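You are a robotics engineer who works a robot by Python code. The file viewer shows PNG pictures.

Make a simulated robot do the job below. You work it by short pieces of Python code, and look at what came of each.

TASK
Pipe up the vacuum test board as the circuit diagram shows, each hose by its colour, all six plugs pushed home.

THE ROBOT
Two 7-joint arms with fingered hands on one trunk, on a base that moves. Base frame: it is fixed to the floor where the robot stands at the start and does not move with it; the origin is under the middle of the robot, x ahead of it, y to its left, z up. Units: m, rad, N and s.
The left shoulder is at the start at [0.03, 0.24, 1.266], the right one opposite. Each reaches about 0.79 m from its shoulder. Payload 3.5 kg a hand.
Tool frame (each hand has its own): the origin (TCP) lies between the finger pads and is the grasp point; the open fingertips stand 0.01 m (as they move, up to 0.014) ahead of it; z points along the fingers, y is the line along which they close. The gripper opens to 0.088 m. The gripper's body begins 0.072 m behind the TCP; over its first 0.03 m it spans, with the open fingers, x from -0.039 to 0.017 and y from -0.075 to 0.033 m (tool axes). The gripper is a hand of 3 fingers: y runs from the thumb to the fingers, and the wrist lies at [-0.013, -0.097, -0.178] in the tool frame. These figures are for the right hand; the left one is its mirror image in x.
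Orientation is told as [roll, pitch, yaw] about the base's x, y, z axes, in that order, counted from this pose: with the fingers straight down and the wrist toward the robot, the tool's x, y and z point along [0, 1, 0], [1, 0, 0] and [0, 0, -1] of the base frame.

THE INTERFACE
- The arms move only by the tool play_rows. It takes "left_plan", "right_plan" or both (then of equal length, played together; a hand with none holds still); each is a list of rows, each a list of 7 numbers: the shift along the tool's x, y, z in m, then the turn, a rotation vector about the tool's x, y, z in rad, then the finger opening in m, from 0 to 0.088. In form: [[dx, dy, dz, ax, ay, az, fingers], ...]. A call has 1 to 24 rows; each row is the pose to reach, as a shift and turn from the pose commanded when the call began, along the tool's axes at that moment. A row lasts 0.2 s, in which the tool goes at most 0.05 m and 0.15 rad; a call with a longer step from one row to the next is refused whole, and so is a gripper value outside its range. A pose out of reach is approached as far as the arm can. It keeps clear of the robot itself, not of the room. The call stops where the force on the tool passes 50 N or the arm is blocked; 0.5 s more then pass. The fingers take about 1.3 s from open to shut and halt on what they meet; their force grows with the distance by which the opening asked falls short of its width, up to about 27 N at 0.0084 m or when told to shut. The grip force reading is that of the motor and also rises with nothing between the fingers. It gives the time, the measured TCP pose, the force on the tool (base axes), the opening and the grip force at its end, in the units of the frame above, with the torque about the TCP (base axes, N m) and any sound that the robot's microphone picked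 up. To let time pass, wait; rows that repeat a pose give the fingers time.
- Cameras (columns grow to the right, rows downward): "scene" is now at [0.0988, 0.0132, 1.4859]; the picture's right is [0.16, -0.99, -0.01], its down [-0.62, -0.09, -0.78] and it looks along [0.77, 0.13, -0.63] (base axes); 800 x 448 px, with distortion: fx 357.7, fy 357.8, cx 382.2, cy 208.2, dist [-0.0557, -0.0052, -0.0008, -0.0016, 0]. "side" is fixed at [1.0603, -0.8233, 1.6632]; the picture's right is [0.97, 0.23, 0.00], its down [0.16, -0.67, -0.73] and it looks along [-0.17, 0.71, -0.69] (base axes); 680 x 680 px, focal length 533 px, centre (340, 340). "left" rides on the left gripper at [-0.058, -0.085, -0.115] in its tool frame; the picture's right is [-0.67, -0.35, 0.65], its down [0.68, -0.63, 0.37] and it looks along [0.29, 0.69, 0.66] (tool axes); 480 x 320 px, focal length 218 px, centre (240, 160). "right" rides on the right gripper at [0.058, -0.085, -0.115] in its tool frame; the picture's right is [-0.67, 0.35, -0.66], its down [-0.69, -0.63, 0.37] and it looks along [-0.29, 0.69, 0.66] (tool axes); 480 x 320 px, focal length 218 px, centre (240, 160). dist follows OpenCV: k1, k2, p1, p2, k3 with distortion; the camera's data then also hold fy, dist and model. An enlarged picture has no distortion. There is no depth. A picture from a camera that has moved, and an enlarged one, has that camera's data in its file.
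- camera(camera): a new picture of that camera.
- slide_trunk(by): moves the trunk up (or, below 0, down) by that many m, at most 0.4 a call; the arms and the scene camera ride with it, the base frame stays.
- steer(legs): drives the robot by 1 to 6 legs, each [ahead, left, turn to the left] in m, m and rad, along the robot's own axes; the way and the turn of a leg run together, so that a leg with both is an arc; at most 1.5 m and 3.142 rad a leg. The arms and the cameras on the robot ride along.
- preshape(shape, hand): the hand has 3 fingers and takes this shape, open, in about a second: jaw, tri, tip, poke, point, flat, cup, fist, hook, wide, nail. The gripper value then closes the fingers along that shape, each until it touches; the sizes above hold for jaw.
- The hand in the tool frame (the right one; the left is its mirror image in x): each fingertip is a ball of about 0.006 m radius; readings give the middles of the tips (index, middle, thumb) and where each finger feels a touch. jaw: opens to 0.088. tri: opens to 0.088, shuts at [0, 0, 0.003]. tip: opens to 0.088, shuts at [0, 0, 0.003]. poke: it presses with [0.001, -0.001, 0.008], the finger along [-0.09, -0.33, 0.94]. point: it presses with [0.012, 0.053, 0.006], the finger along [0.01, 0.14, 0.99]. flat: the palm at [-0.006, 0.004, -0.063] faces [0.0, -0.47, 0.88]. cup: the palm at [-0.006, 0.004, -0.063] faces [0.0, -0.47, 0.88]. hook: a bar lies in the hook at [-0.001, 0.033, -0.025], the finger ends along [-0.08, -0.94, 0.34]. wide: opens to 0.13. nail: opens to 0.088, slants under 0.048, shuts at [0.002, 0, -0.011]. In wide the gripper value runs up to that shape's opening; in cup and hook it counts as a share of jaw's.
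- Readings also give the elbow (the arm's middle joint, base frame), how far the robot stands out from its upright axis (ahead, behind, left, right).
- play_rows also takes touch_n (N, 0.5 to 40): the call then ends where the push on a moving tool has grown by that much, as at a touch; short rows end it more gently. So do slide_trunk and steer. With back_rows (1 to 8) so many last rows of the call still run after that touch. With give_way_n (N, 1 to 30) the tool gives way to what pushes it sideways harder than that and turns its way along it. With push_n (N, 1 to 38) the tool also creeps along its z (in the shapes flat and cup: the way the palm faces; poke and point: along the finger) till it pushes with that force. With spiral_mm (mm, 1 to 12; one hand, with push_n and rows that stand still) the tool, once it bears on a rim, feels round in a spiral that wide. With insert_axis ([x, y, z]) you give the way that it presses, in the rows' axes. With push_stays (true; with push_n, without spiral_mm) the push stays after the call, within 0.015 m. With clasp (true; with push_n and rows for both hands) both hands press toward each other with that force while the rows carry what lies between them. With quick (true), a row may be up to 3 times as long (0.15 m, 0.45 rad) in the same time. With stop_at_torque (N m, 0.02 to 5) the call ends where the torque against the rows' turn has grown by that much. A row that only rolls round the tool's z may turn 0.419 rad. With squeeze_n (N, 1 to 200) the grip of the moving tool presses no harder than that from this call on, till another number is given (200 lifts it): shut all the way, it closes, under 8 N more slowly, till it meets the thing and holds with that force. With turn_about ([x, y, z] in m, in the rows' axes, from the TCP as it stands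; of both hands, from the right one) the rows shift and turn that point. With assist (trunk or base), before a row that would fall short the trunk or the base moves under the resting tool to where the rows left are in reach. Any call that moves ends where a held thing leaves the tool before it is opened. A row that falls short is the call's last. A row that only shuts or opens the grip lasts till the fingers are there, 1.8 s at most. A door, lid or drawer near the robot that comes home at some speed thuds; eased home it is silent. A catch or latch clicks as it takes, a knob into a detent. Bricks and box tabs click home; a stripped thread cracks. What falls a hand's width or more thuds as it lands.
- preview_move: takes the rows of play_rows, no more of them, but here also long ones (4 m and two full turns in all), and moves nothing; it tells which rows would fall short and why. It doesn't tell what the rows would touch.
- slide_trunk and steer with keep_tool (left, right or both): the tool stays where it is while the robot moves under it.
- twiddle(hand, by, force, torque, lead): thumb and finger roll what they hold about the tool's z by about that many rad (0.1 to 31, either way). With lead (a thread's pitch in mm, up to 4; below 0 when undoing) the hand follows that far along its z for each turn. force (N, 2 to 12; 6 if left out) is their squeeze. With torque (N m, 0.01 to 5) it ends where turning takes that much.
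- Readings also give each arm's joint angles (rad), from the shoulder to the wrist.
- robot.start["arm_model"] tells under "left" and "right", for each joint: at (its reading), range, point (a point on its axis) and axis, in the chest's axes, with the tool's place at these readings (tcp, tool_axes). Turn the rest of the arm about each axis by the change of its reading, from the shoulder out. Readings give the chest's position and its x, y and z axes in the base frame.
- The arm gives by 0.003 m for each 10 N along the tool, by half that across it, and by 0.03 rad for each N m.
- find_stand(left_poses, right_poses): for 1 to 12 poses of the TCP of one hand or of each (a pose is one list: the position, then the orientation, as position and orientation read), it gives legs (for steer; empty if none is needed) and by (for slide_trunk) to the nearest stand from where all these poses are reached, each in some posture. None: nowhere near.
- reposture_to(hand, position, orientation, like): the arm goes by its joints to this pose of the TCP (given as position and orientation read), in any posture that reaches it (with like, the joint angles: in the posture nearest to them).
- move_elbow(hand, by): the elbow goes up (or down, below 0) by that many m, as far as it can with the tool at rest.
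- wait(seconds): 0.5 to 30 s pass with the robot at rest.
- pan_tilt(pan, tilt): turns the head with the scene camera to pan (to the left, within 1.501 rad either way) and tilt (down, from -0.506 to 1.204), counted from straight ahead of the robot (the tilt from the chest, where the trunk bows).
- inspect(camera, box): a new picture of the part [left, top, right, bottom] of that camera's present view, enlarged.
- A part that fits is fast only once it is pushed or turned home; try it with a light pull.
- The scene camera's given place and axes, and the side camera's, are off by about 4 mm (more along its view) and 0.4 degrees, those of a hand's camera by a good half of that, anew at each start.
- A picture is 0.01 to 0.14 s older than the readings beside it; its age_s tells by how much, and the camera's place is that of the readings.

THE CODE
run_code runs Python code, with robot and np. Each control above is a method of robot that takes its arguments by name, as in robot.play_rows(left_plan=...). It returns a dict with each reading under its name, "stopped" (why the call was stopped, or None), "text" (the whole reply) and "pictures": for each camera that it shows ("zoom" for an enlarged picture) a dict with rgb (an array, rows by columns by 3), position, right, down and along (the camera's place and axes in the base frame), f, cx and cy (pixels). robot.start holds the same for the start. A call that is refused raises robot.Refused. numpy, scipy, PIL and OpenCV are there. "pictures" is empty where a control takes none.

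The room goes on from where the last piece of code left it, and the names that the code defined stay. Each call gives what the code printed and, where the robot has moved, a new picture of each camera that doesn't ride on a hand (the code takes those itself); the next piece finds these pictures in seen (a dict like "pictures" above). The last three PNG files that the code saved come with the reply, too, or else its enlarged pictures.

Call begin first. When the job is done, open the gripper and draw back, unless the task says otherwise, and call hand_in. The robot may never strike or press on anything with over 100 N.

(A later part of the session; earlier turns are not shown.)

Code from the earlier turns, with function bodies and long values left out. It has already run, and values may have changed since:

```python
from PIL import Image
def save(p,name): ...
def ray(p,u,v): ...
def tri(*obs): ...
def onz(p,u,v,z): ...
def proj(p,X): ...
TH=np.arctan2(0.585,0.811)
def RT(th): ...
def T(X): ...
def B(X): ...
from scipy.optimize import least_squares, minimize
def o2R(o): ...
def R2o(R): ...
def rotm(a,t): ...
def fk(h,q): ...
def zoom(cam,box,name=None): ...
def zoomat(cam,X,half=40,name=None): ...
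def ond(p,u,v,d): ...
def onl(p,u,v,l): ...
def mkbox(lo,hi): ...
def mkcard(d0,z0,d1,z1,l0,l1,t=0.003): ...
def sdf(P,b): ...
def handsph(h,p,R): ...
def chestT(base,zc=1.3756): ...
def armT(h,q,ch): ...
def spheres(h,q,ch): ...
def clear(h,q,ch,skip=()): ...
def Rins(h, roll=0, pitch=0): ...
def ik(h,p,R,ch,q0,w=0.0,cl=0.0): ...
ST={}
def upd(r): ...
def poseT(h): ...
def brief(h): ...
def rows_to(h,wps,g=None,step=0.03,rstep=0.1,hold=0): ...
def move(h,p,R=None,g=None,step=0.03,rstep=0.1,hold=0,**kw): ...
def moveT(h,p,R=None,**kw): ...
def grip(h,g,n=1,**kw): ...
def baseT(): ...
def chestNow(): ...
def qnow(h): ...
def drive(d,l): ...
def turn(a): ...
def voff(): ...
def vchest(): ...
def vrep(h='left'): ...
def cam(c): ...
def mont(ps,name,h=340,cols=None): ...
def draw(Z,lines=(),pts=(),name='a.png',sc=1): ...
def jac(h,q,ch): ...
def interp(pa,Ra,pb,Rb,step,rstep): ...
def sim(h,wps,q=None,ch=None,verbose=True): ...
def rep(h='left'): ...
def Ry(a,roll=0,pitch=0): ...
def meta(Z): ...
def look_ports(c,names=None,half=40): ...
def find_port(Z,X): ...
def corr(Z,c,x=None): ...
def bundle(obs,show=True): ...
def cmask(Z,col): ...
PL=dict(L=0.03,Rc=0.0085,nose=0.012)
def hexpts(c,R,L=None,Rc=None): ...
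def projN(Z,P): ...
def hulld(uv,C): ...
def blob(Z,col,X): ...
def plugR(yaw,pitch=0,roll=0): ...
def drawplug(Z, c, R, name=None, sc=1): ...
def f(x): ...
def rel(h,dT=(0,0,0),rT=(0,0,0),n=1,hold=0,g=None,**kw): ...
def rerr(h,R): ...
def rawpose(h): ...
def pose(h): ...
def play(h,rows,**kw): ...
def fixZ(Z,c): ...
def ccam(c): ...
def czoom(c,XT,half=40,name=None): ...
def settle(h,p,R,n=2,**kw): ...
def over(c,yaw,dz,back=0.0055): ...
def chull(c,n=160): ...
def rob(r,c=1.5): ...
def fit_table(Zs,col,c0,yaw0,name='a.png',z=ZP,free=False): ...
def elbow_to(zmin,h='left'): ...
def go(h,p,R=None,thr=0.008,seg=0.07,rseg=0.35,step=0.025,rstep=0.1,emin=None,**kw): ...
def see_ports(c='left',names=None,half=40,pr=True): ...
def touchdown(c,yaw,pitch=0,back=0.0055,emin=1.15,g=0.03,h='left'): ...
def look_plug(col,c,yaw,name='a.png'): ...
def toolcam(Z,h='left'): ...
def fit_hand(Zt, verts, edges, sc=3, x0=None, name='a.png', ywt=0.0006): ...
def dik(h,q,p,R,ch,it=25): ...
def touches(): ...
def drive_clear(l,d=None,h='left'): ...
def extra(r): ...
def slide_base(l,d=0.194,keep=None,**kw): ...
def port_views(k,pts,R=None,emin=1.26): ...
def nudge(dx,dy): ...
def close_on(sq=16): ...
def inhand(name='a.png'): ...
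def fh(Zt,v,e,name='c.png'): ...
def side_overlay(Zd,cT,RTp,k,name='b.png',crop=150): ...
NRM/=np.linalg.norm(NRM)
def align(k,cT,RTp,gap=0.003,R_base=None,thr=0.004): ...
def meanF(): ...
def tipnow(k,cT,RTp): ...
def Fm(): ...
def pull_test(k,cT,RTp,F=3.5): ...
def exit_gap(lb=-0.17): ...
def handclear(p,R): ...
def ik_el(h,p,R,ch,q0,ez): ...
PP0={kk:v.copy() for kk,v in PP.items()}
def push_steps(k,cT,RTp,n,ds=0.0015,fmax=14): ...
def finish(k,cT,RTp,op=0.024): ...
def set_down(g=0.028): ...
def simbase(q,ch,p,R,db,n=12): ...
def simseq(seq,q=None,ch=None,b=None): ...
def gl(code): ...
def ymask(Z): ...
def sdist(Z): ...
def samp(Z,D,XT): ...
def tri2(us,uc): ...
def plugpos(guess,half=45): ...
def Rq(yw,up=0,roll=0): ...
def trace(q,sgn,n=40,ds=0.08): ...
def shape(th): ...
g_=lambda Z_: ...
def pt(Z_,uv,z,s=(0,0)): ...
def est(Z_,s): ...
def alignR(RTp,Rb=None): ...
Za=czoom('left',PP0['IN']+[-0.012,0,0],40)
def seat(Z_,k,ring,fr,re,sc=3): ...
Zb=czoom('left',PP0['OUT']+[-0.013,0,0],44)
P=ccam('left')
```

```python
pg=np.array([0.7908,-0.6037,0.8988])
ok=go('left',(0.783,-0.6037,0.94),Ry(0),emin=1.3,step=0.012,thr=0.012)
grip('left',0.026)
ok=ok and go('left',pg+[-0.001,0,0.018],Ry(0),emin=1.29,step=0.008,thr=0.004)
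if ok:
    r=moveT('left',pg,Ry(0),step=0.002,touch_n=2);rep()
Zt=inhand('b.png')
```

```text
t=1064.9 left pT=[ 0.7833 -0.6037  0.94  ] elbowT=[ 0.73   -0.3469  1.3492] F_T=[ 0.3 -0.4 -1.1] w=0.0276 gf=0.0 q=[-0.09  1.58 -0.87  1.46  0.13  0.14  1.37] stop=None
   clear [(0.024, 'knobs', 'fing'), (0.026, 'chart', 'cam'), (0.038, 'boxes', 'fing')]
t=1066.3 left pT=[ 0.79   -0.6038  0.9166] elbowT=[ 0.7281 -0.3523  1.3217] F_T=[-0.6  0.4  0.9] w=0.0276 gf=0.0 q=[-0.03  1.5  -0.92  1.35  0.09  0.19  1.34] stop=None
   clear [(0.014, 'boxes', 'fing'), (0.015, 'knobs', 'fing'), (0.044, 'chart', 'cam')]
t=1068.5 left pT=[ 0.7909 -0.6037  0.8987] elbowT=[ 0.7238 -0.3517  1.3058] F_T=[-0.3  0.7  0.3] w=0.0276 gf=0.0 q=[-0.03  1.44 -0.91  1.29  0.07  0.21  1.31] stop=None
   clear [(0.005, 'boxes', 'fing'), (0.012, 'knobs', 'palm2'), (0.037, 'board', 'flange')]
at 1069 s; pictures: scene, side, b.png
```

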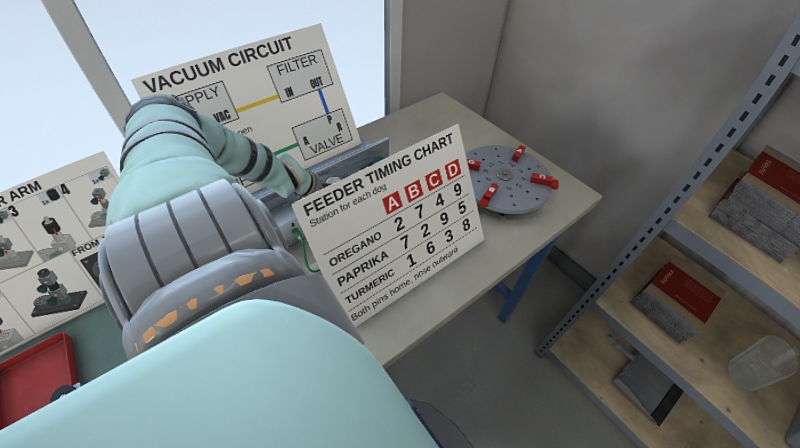

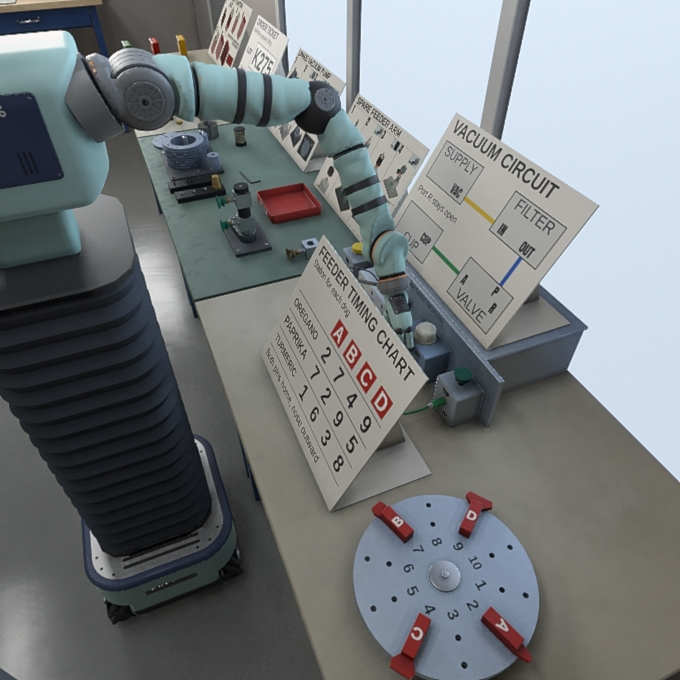

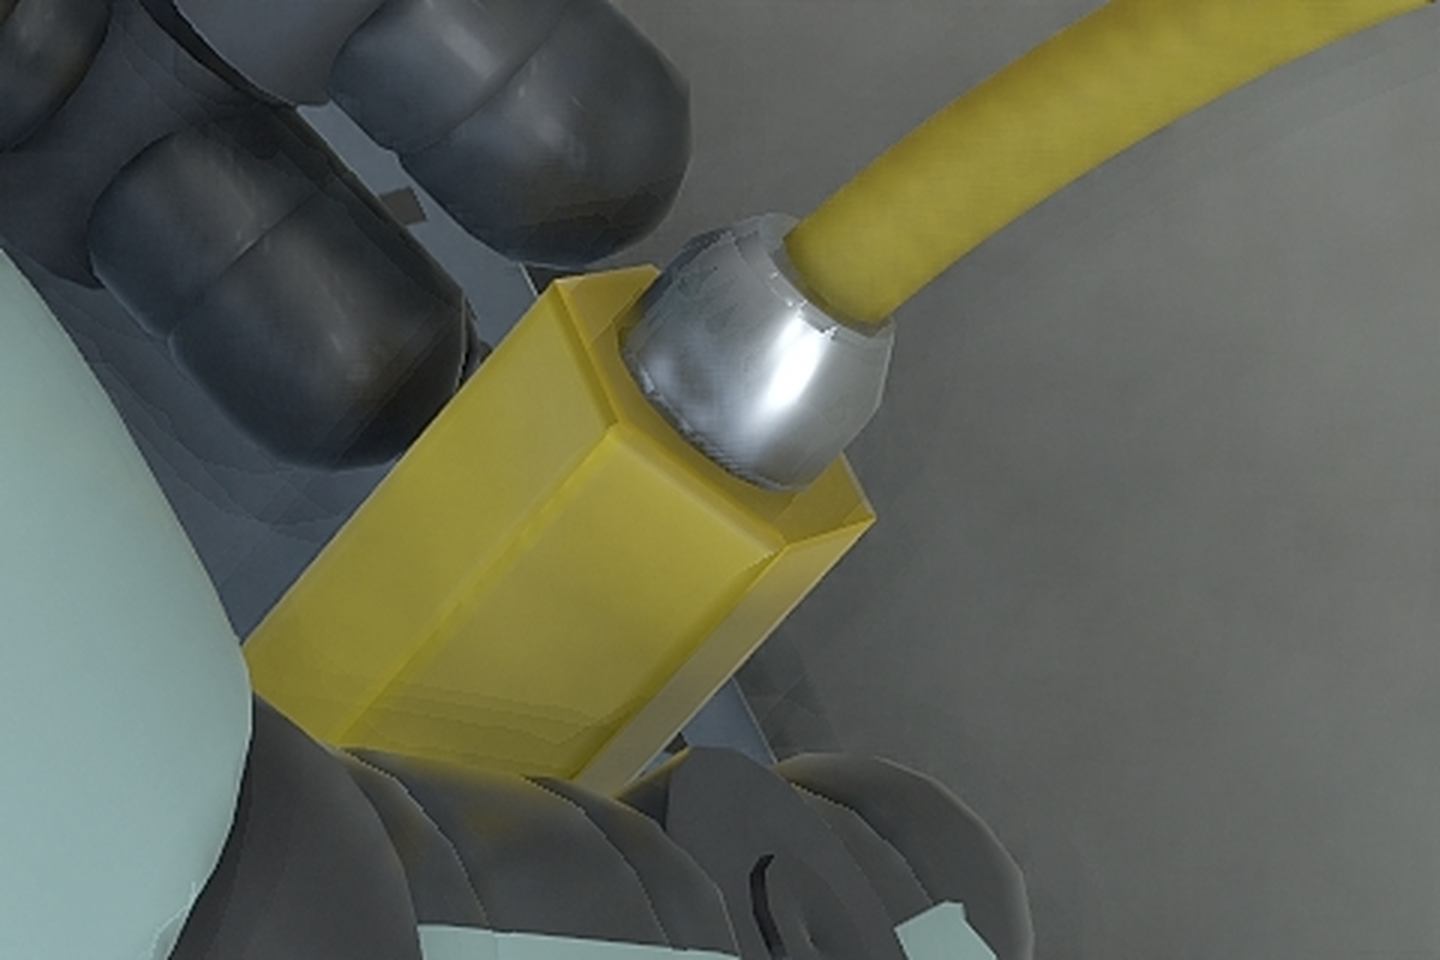

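```python
cT,RTp=fh(Zt,[(652,265),(555,281),(615,425),(786,545),(876,519)],{1:(241,648),2:(337,745),3:(570,778),4:(620,796)},'c.png')
dv=np.clip(cT-[0.0042,0,0.0022],-0.002,0.002);print(dv)
play('left',[[float(dv[0]),float(dv[1]),float(dv[2]),0,0,0,0.026]]*2);rep()
grip('left',0.0,n=3,squeeze_n=14);touches();print(ST['left_gripper_width'],Fm())
Zt=inhand('b.png')
```

```text
centre [0.004  0.0005 0.001 ] yaw,pitch,roll [ -1.3  -6.5 366.7] tip [0.0269 0.     0.0036] res [-0.2 -0.2 -0.7 -0.1  0.3 -0.5 -0.4  0.6  0.2 -0.4  0.3  1.3 -1.9 -0.3  2.5]
[-0.0002  0.0005 -0.0012]
t=1069.0 left pT=[ 0.7903 -0.6044  0.9   ] elbowT=[ 0.7255 -0.3514  1.3043] F_T=[ 1.2 -0.  -0.1] w=0.0276 gf=0.1 q=[-0.03  1.44 -0.91  1.29  0.07  0.21  1.31] stop=None
   clear [(0.005, 'boxes', 'fing'), (0.013, 'knobs', 'palm2'), (0.038, 'board', 'flange')]
   tips [[-0.0045, 0.0102, 0.0032], [0.0087, 0.0098, 0.0031], [0.0003, -0.0128, 0.0023]] touch [[-0.0057, 0.0059, 0.003], [0.009, 0.0062, 0.0045], [0.0005, -0.0085, 0.0013]]
0.012 [-0.3382  0.0097 -0.05  ]
at 1071 s; pictures: scene, side, c.png, b.png
```

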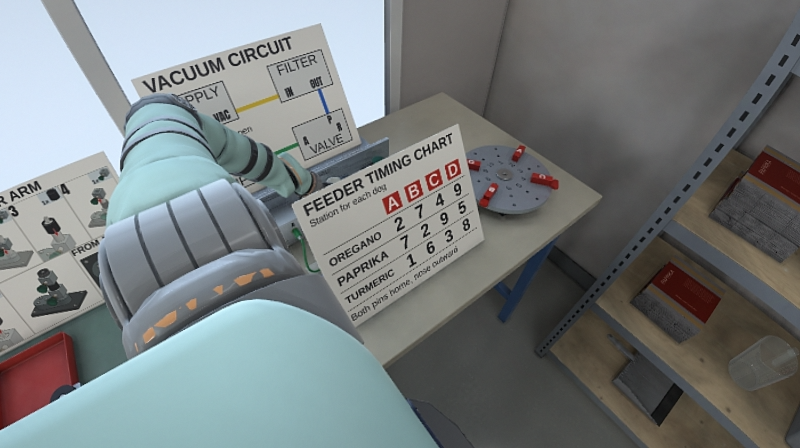

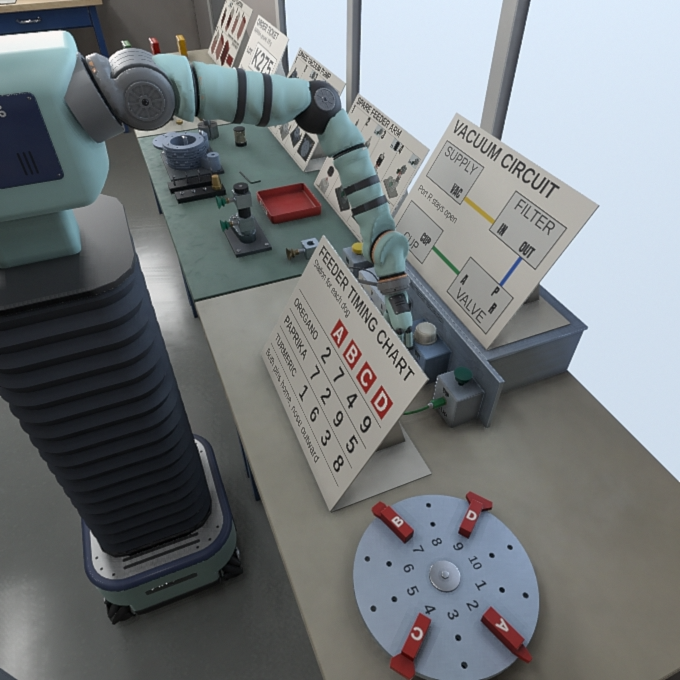

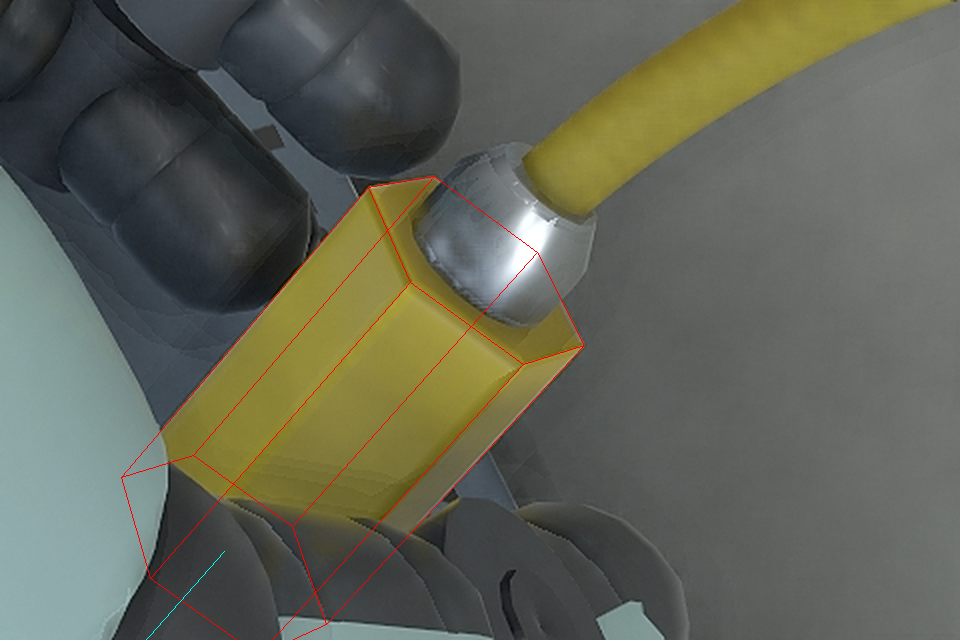

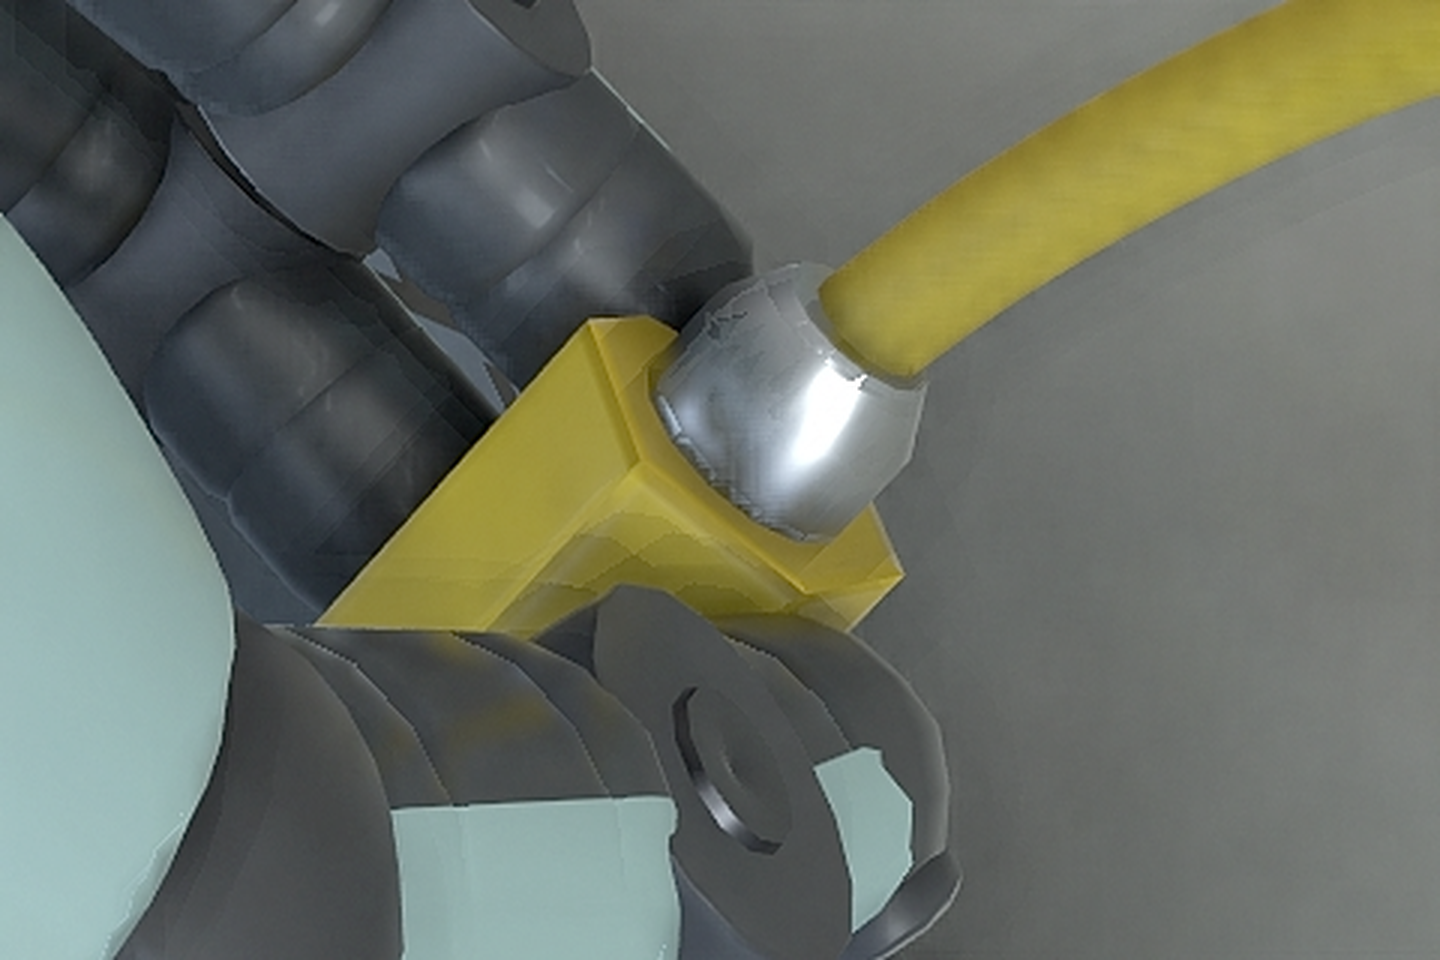

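```python
cT=np.array([0.0042,0,0.0022])
rel('left',NRM*0.0015,hold=3);tipnow('IN',cT,RTp)
for i in range(3):
    r=rel('left',NRM*0.0006+np.array([0,0,-0.0007]),rT=(0,-0.03,0),n=1,hold=3);tipnow('IN',cT,RTp)
    if abs(Fm()[2])>5 or r['stopped']: break
push_steps('IN',cT,RTp,5,ds=0.001,fmax=11.5);rep()
Zt=inhand('b.png')
```

```text
tip-port mm [7.6 0.2 0.7] axis [ 0.993  0.02  -0.118] F [-1.7 -0.5  0. ] Tq [-0.02  0.   -0.03] w 0.012
   tip-port mm [7.9 0.2 0.6] axis [ 0.996  0.02  -0.091] F [-4.9 -0.7 -0.2] Tq [-0.05  0.04 -0.04] w 0.0115
   tip-port mm [8.3 0.2 0.8] axis [ 0.998  0.019 -0.054] F [-5.8 -1.   0.3] Tq [-0.02  0.04 -0.02] w 0.0115
   tip-port mm [8.6 0.3 1. ] axis [ 0.999  0.019 -0.029] F [-6.7  0.2  0.1] Tq [-0.03  0.03  0.04] w 0.012
   tip-port mm [9.1 0.4 1.1] axis [ 0.999  0.019 -0.029] F [-6.1  0.6 -0. ] Tq [-0.05  0.07  0.01] w 0.012
   tip-port mm [9.7 0.4 1.2] axis [ 0.999  0.019 -0.029] F [-7.4  0.5  0.2] Tq [ 0.    0.02 -0.01] w 0.0119
   tip-port mm [10.3  0.3  1.4] axis [ 0.999  0.019 -0.029] F [-8.8  0.4  0.2] Tq [ 0.01  0.05 -0.03] w 0.0119
   tip-port mm [10.9  0.3  1.5] axis [ 0.999  0.019 -0.029] F [-10.    0.7   0. ] Tq [0.04 0.05 0.01] w 0.0119
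   tip-port mm [11.5  0.4  1.7] axis [ 0.999  0.02  -0.028] F [-10.9   1.2  -0. ] Tq [0.01 0.02 0.01] w 0.0126
t=1079.1 left pT=[ 0.7956 -0.6042  0.8985] elbowT=[ 0.7234 -0.3457  1.304 ] F_T=[-11.4   1.1   0.4] w=0.0126 gf=13.6 q=[-0.07  1.43 -0.85  1.33  0.09  0.09  1.28] stop=None
   clear [(0.004, 'boxes', 'fing'), (0.013, 'knobs', 'fing'), (0.029, 'chart', 'fore5')]
at 1079 s; pictures: scene, side, b.png
```

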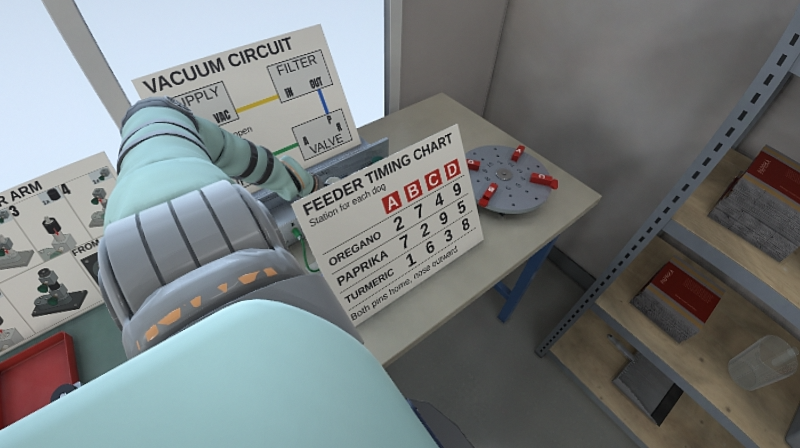

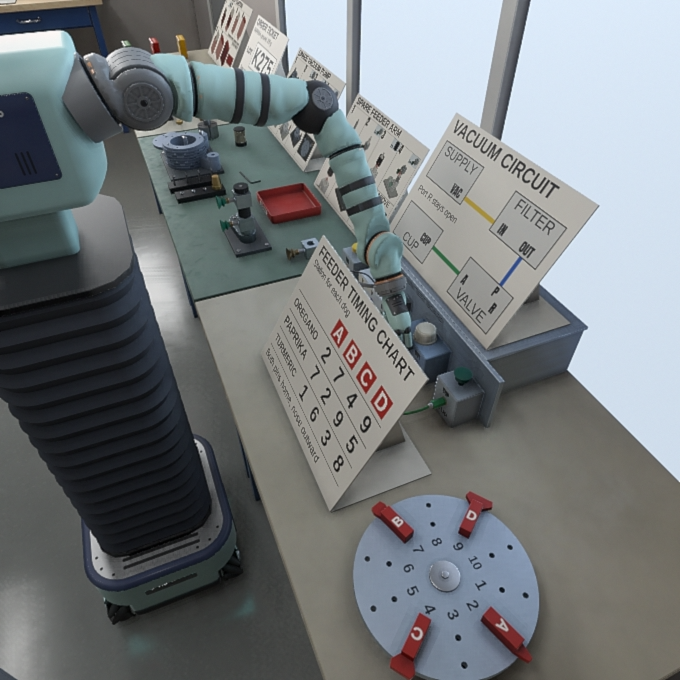

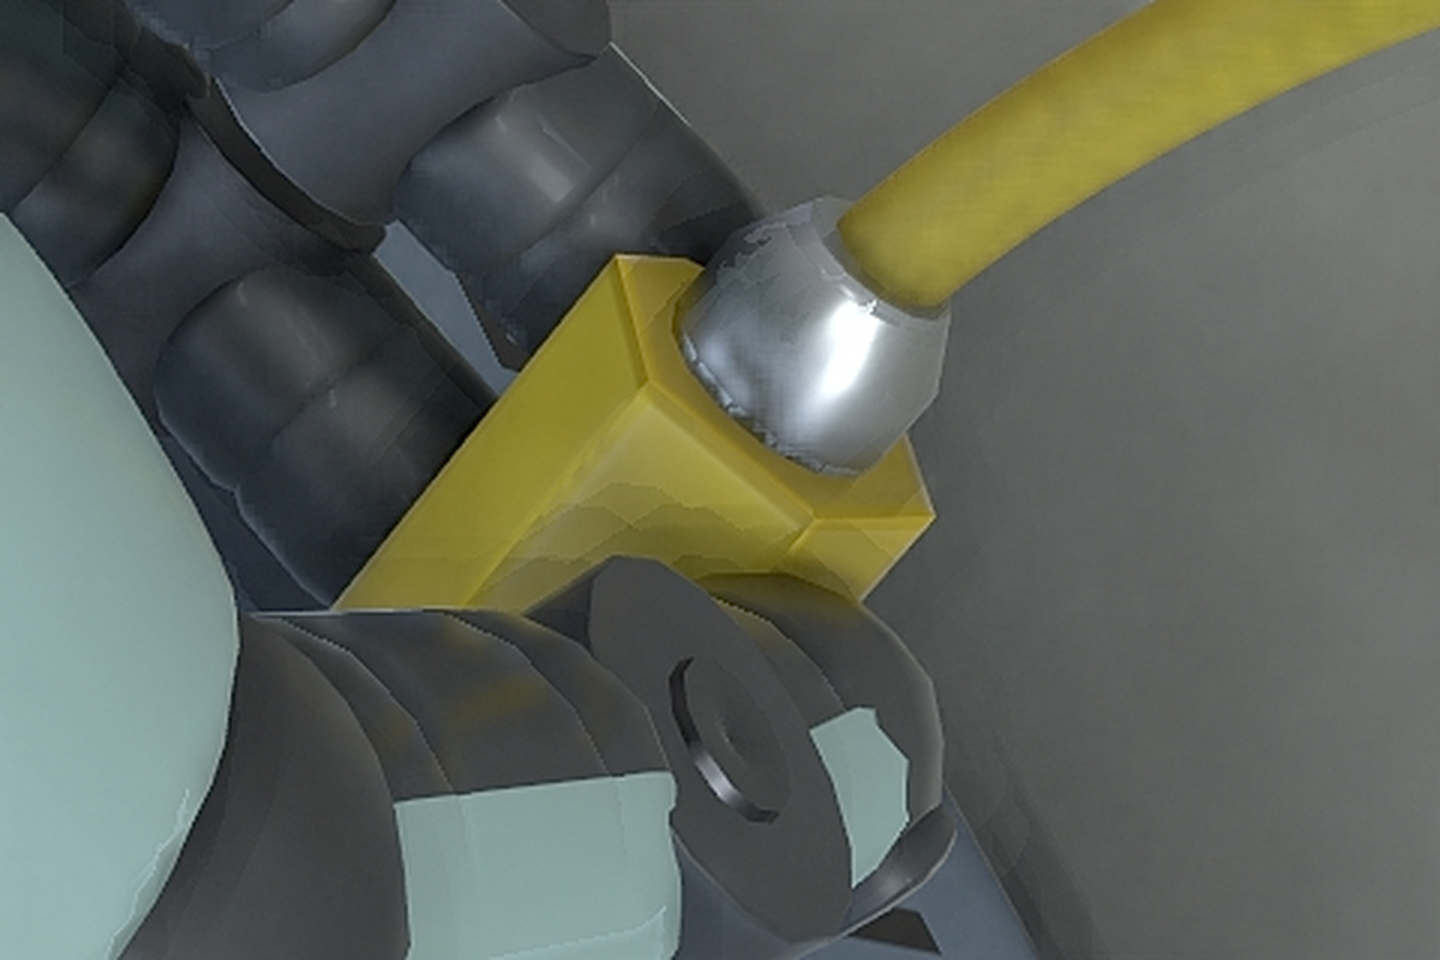

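```python
grip('left',0,n=2,squeeze_n=18)
snap=push_steps('IN',cT,RTp,3,ds=0.001,fmax=14);print('snap',snap)
rel('left',-NRM*0.005,n=2,hold=3);tipnow('IN',cT,RTp)
f_=pull_test('IN',cT,RTp,F=3.0);print(f_);rep();touches()
Zt=inhand('b.png')
```

```text
tip-port mm [12.1  0.4  1.5] axis [ 0.999  0.018 -0.028] F [-12.4   0.4   0.1] Tq [ 0.02  0.02 -0.04] w 0.0103
   tip-port mm [12.7  0.4  1.3] axis [ 0.999  0.017 -0.032] F [-14.1   1.   -0. ] Tq [-0.    0.01  0.01] w 0.0106
snap False
   tip-port mm [7.9 0.4 1.6] axis [ 0.999  0.02  -0.027] F [-7.6  0.9  0. ] Tq [-0.03  0.03  0.03] w 0.011
   tip-port mm [6.4 0.3 1.7] axis [ 0.999  0.02  -0.026] F [-4.8  0.8  0.4] Tq [-0.01 -0.   -0.01] w 0.011
   tip-port mm [5.2 0.5 1.7] axis [ 1.     0.019 -0.025] F [-1.7  0.9  1. ] Tq [ 0.   -0.03  0.08] w 0.0109
   tip-port mm [3.8 0.4 1.5] axis [ 1.     0.019 -0.025] F [1.4 1.3 0.4] Tq [ 0.02 -0.05  0.04] w 0.0106
   tip-port mm [3.2 0.5 1.4] axis [ 0.999  0.02  -0.025] F [4.3 0.9 0. ] Tq [-0.02 -0.07  0.06] w 0.0105
   tip-port mm [6.8 0.6 1.1] axis [ 1.     0.017 -0.024] F [-0.3 -0.4  0.7] Tq [-0.    0.03 -0.06] w 0.0107
4.307776311530638
t=1093.4 left pT=[ 0.7908 -0.6038  0.8978] elbowT=[ 0.7228 -0.3424  1.3038] F_T=[-2.1 -1.6  0.7] w=0.0107 gf=17.2 q=[-0.08  1.43 -0.83  1.35  0.09  0.07  1.28] stop=None
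   clear [(0.006, 'boxes', 'fing'), (0.015, 'knobs', 'fing'), (0.028, 'chart', 'fore5')]
   tips [[-0.0043, 0.0092, 0.0024], [0.0093, 0.0096, 0.0031], [0.0004, -0.0118, 0.0022]] touch [[-0.0042, 0.0065, 0.0028], [0.0088, 0.006, 0.0029], [0.0003, -0.0083, 0.0008]]
at 1093 s; pictures: scene, side, b.png
```

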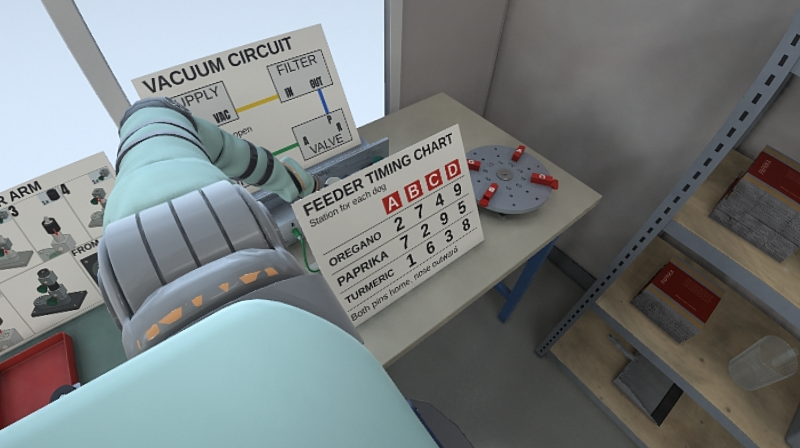

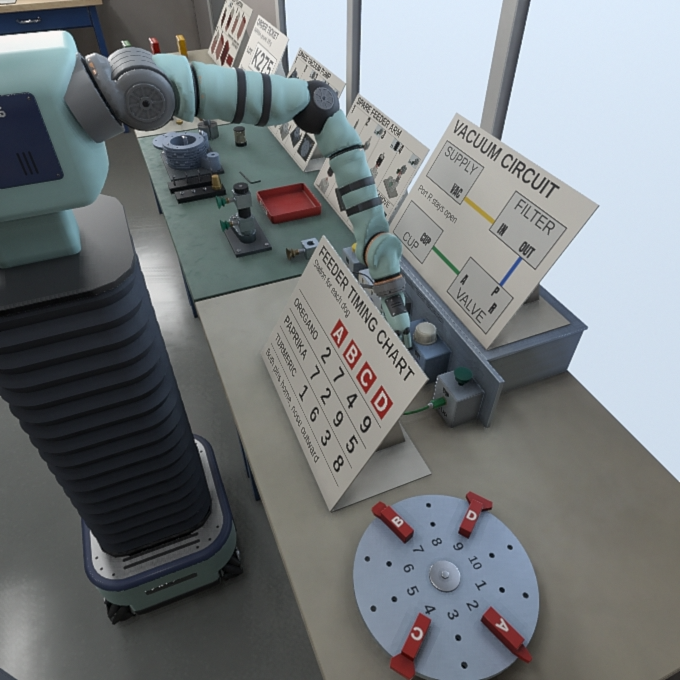

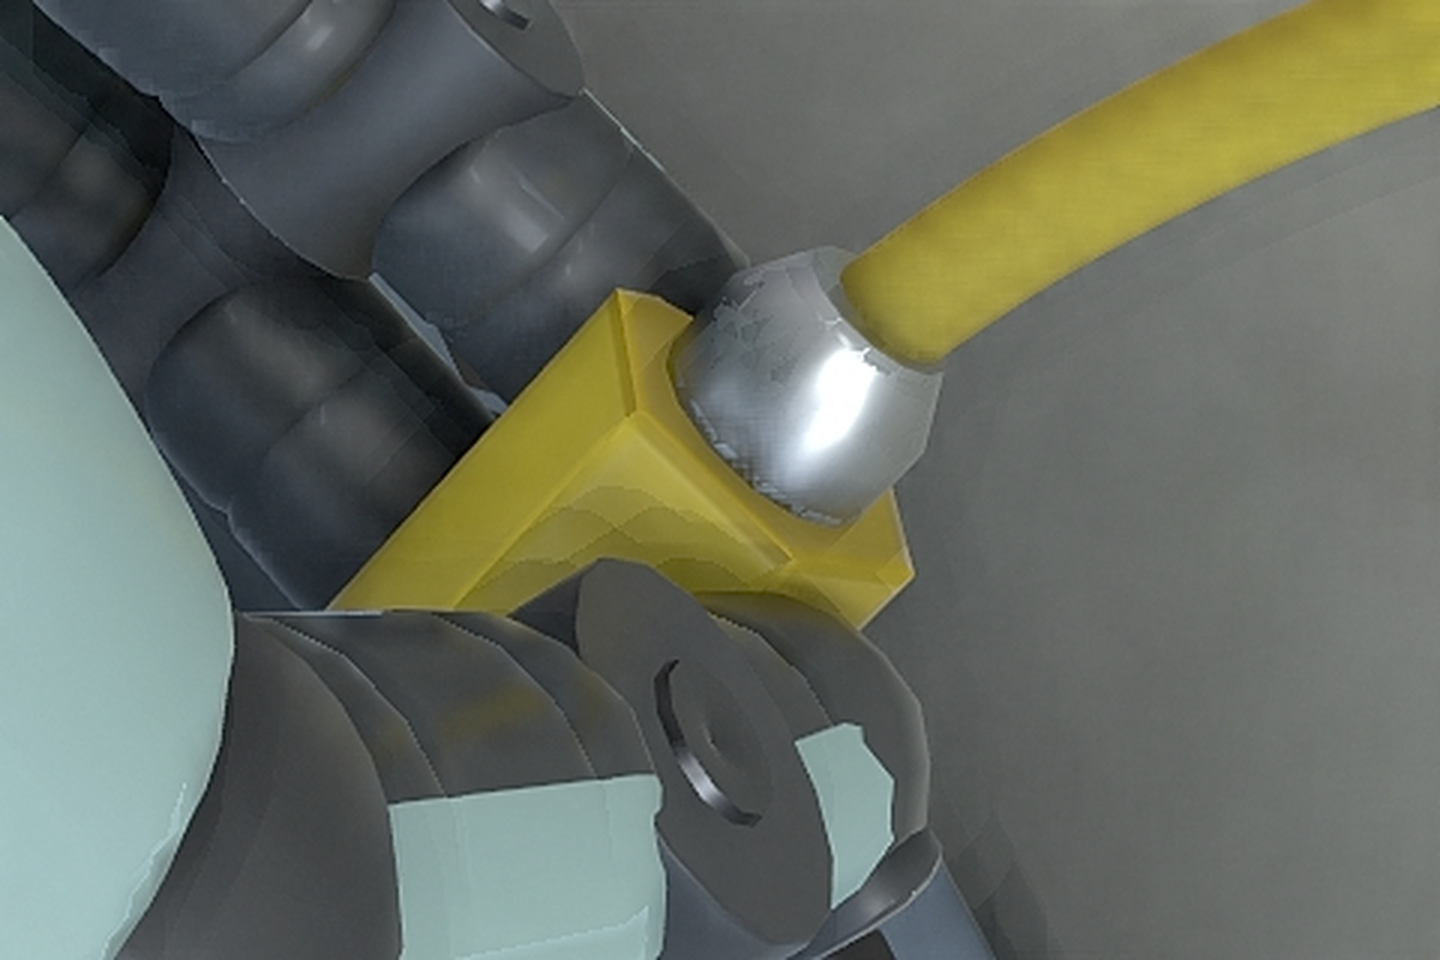

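```python
push_steps('IN',cT,RTp,5,ds=0.001,fmax=7)
for i in range(5):
    rel('left',-NRM*0.001,hold=2)
    if Fm()[0]>-2.5: break
print(Fm())
grip('left',0.026,n=2,squeeze_n=16);print(Fm())
p,R=poseT('left');ok=go('left',p+[-0.002,0,0.035],Rq(0,3),thr=0.002,step=0.008)
ok=ok and go('left',PP0['IN']+[-0.032,-0.035,0.05],Ry(-8),emin=1.3,step=0.012)
Za=czoom('left',PP0['IN']+[-0.014,0,0],44);Image.fromarray(Za['rgb']).resize((1440,960),Image.LANCZOS).save('a.png')
```

```text
tip-port mm [7.6 0.7 0.9] axis [ 0.999  0.018 -0.028] F [-3.9 -1.3  0.6] Tq [ 0.    0.02 -0.05] w 0.0107
   tip-port mm [8.3 0.8 0.8] axis [ 0.999  0.018 -0.028] F [-4.  -1.5  0.7] Tq [-0.    0.05 -0.03] w 0.0107
   tip-port mm [9.  0.9 0.8] axis [ 0.999  0.018 -0.027] F [-7.1 -1.6  0.2] Tq [ 0.    0.02 -0.03] w 0.0107
[-2.3128 -0.6251  0.24  ]
[-0.8157 -0.6693  0.43  ]
t=1101.9 left pT=[ 0.7886 -0.6034  0.9328] elbowT=[ 0.7263 -0.3426  1.3395] F_T=[-0.2  0.2 -0.2] w=0.0263 gf=0.1 q=[-0.12  1.54 -0.82  1.45  0.14  0.1   1.31] stop=None
   clear [(0.017, 'knobs', 'fing'), (0.028, 'boxes', 'fing'), (0.033, 'chart', 'cam')]
t=1103.0 left pT=[ 0.7799 -0.638   0.9443] elbowT=[ 0.7303 -0.3762  1.3454] F_T=[-0.5 -0.9  0.1] w=0.0263 gf=0.2 q=[ 0.22  1.56 -1.15  1.35 -0.02  0.29  1.39] stop=None
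   clear [(0.033, 'knobs', 'fing'), (0.034, 'chart', 'cam'), (0.044, 'boxes', 'fing')]
at 1103 s; pictures: scene, side, a.png
```

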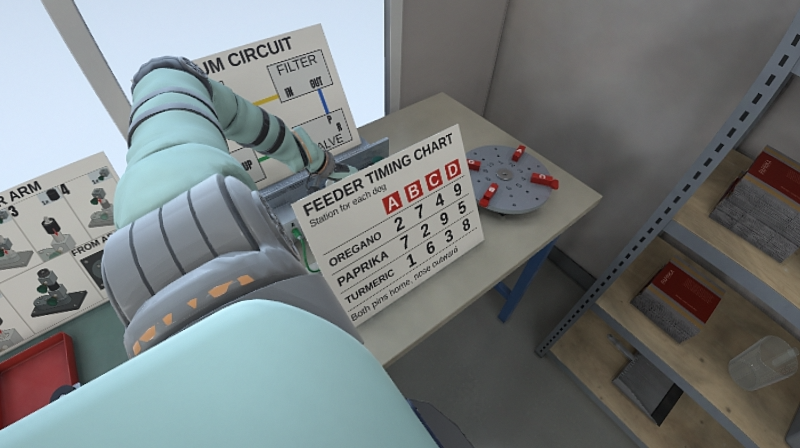

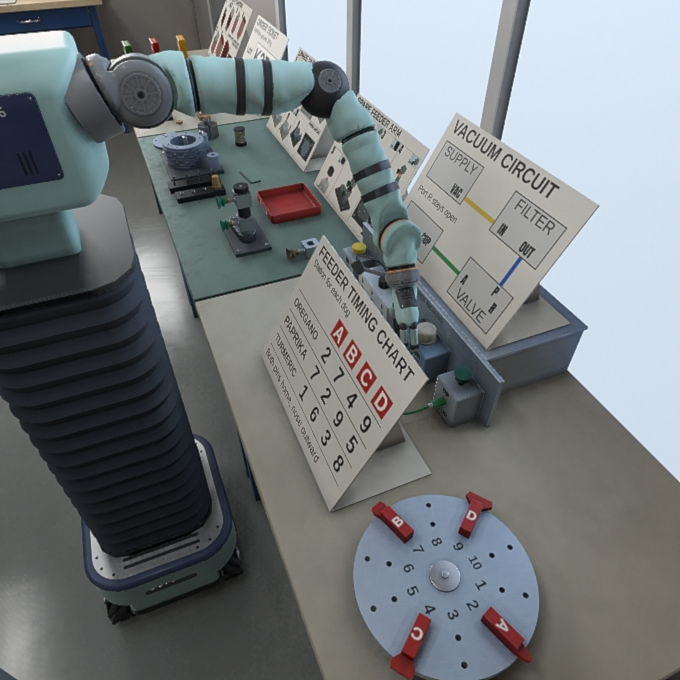

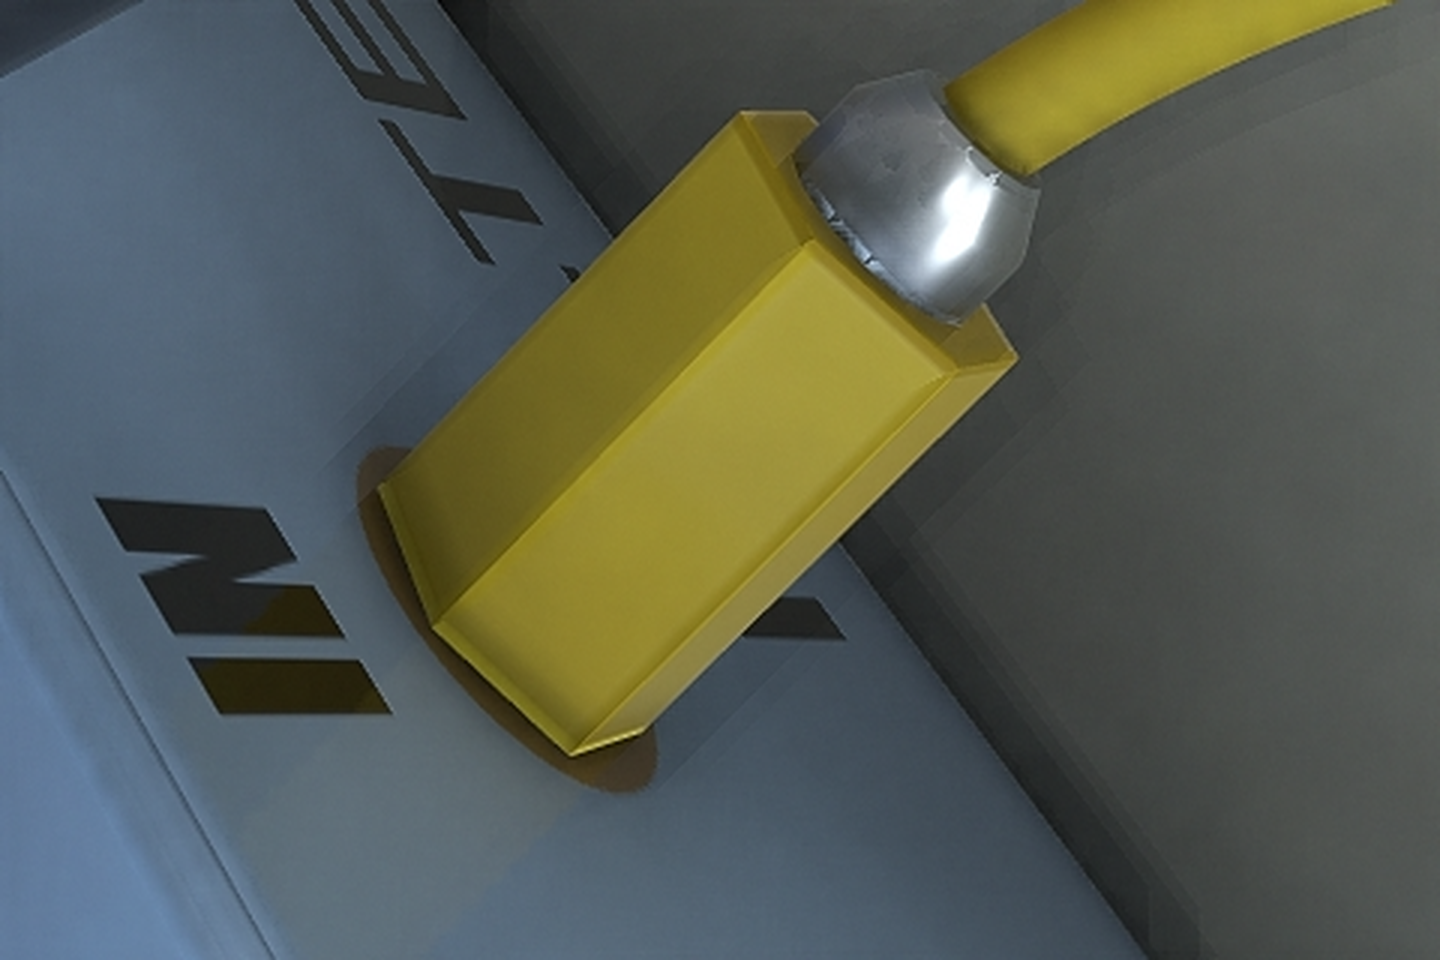

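```python
seat(Za,'IN',[(356,485),(366,455),(392,446),(375,552),(425,640),(495,720),(560,772),(620,793),(655,772),(656,735)],{1:(378,488),2:(432,627),3:(572,756),4:(645,732)},{1:(741,112),2:(812,238),3:(953,371),4:(1019,356)})
V={'IN':Za,'OUT':Zb}
V['CUP']=czoom('side',PP0['CUP']+[-0.012,0,0],16)
ok=go('left',(0.768,-0.57,0.955),Ry(-22),thr=0.015,emin=1.3)
r=slide_base(-0.27,d=0.19,touch_n=5)
ok=go('left',PP0['A']+[-0.032,-0.035,0.055],Ry(-8),emin=1.3,thr=0.015);V['A']=czoom('left',PP0['A']+[-0.013,0,0],50)
P1=ccam('left')
r=slide_base(-0.22,d=0.19,touch_n=5)
ok=go('left',PP0['P']+[-0.032,-0.035,0.055],Ry(-8),emin=1.3,thr=0.015);V['P']=czoom('left',PP0['P']+[-0.013,0,0],50)
r=slide_base(-0.09,d=0.19,touch_n=5)
ok=go('left',PP0['VAC']+[-0.032,-0.035,0.055],Ry(-8),emin=1.3,thr=0.015);V['VAC']=czoom('left',PP0['VAC']+[-0.013,0,0],50)
im=Image.new('RGB',(1440,640))
for i,k_ in enumerate(['VAC','P','A','IN','OUT','CUP']):
    a_=Image.fromarray(np.asarray(V[k_]['rgb']).astype(np.uint8));a_.thumbnail((480,320));im.paste(a_,(480*(i%3),320*(i//3)))
im.save('a.png')
P=ccam('left');Image.fromarray(P['rgb']).resize((960,640)).save('b.png')
```

```text
IN ring [-0.0017  0.0004  0.0029] gap mm 0.31 yaw,pitch [-0.3  0.8] lat [ 0.   -0.01] r 0.0091 rms 0.44
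t=1104.0 left pT=[ 0.7682 -0.5694  0.9551] elbowT=[ 0.7293 -0.3422  1.3657] F_T=[ 0.4  0.6 -0.3] w=0.0263 gf=0.0 q=[-0.13  1.65 -0.9   1.45  0.06  0.51  0.96] stop=None
   clear [(0.043, 'chart', 'cam'), (0.044, 'knobs', 'thumb'), (0.063, 'boxes', 'thumb')]
base [ 0.1923 -0.2709 -1.5699] None
t=1107.1 left pT=[ 0.7801 -0.5297  0.9501] elbowT=[ 0.7338 -0.2837  1.3613] F_T=[ 0.2 -0.4  0.4] w=0.0263 gf=0.1 q=[-0.14  1.63 -0.86  1.48  0.23  0.28  1.1 ] stop=None
   clear [(0.035, 'knobs', 'fing'), (0.046, 'chart', 'cam'), (0.049, 'boxes', 'fing')]
base [ 0.1866 -0.2181 -1.5739] None
t=1109.6 left pT=[ 0.7799 -0.4797  0.9496] elbowT=[ 0.7339 -0.2357  1.3646] F_T=[ 0.3 -0.3 -0.7] w=0.0263 gf=0.0 q=[-0.13  1.62 -0.87  1.47  0.22  0.3   1.09] stop=None
   clear [(0.034, 'knobs', 'fing'), (0.048, 'boxes', 'fing'), (0.069, 'board', 'thumb')]
base [ 0.1916 -0.0886 -1.5799] None
t=1113.5 left pT=[ 0.7783 -0.3388  0.95  ] elbowT=[ 0.7354 -0.0938  1.3643] F_T=[0.2 0.7 0. ] w=0.0263 gf=0.1 q=[-0.26  1.63 -0.76  1.52  0.29  0.28  1.02] stop=None
   clear [(0.037, 'knobs', 'fing'), (0.05, 'boxes', 'fing'), (0.072, 'board', 'thumb')]
at 1114 s; pictures: scene, side, a.png, b.png
```

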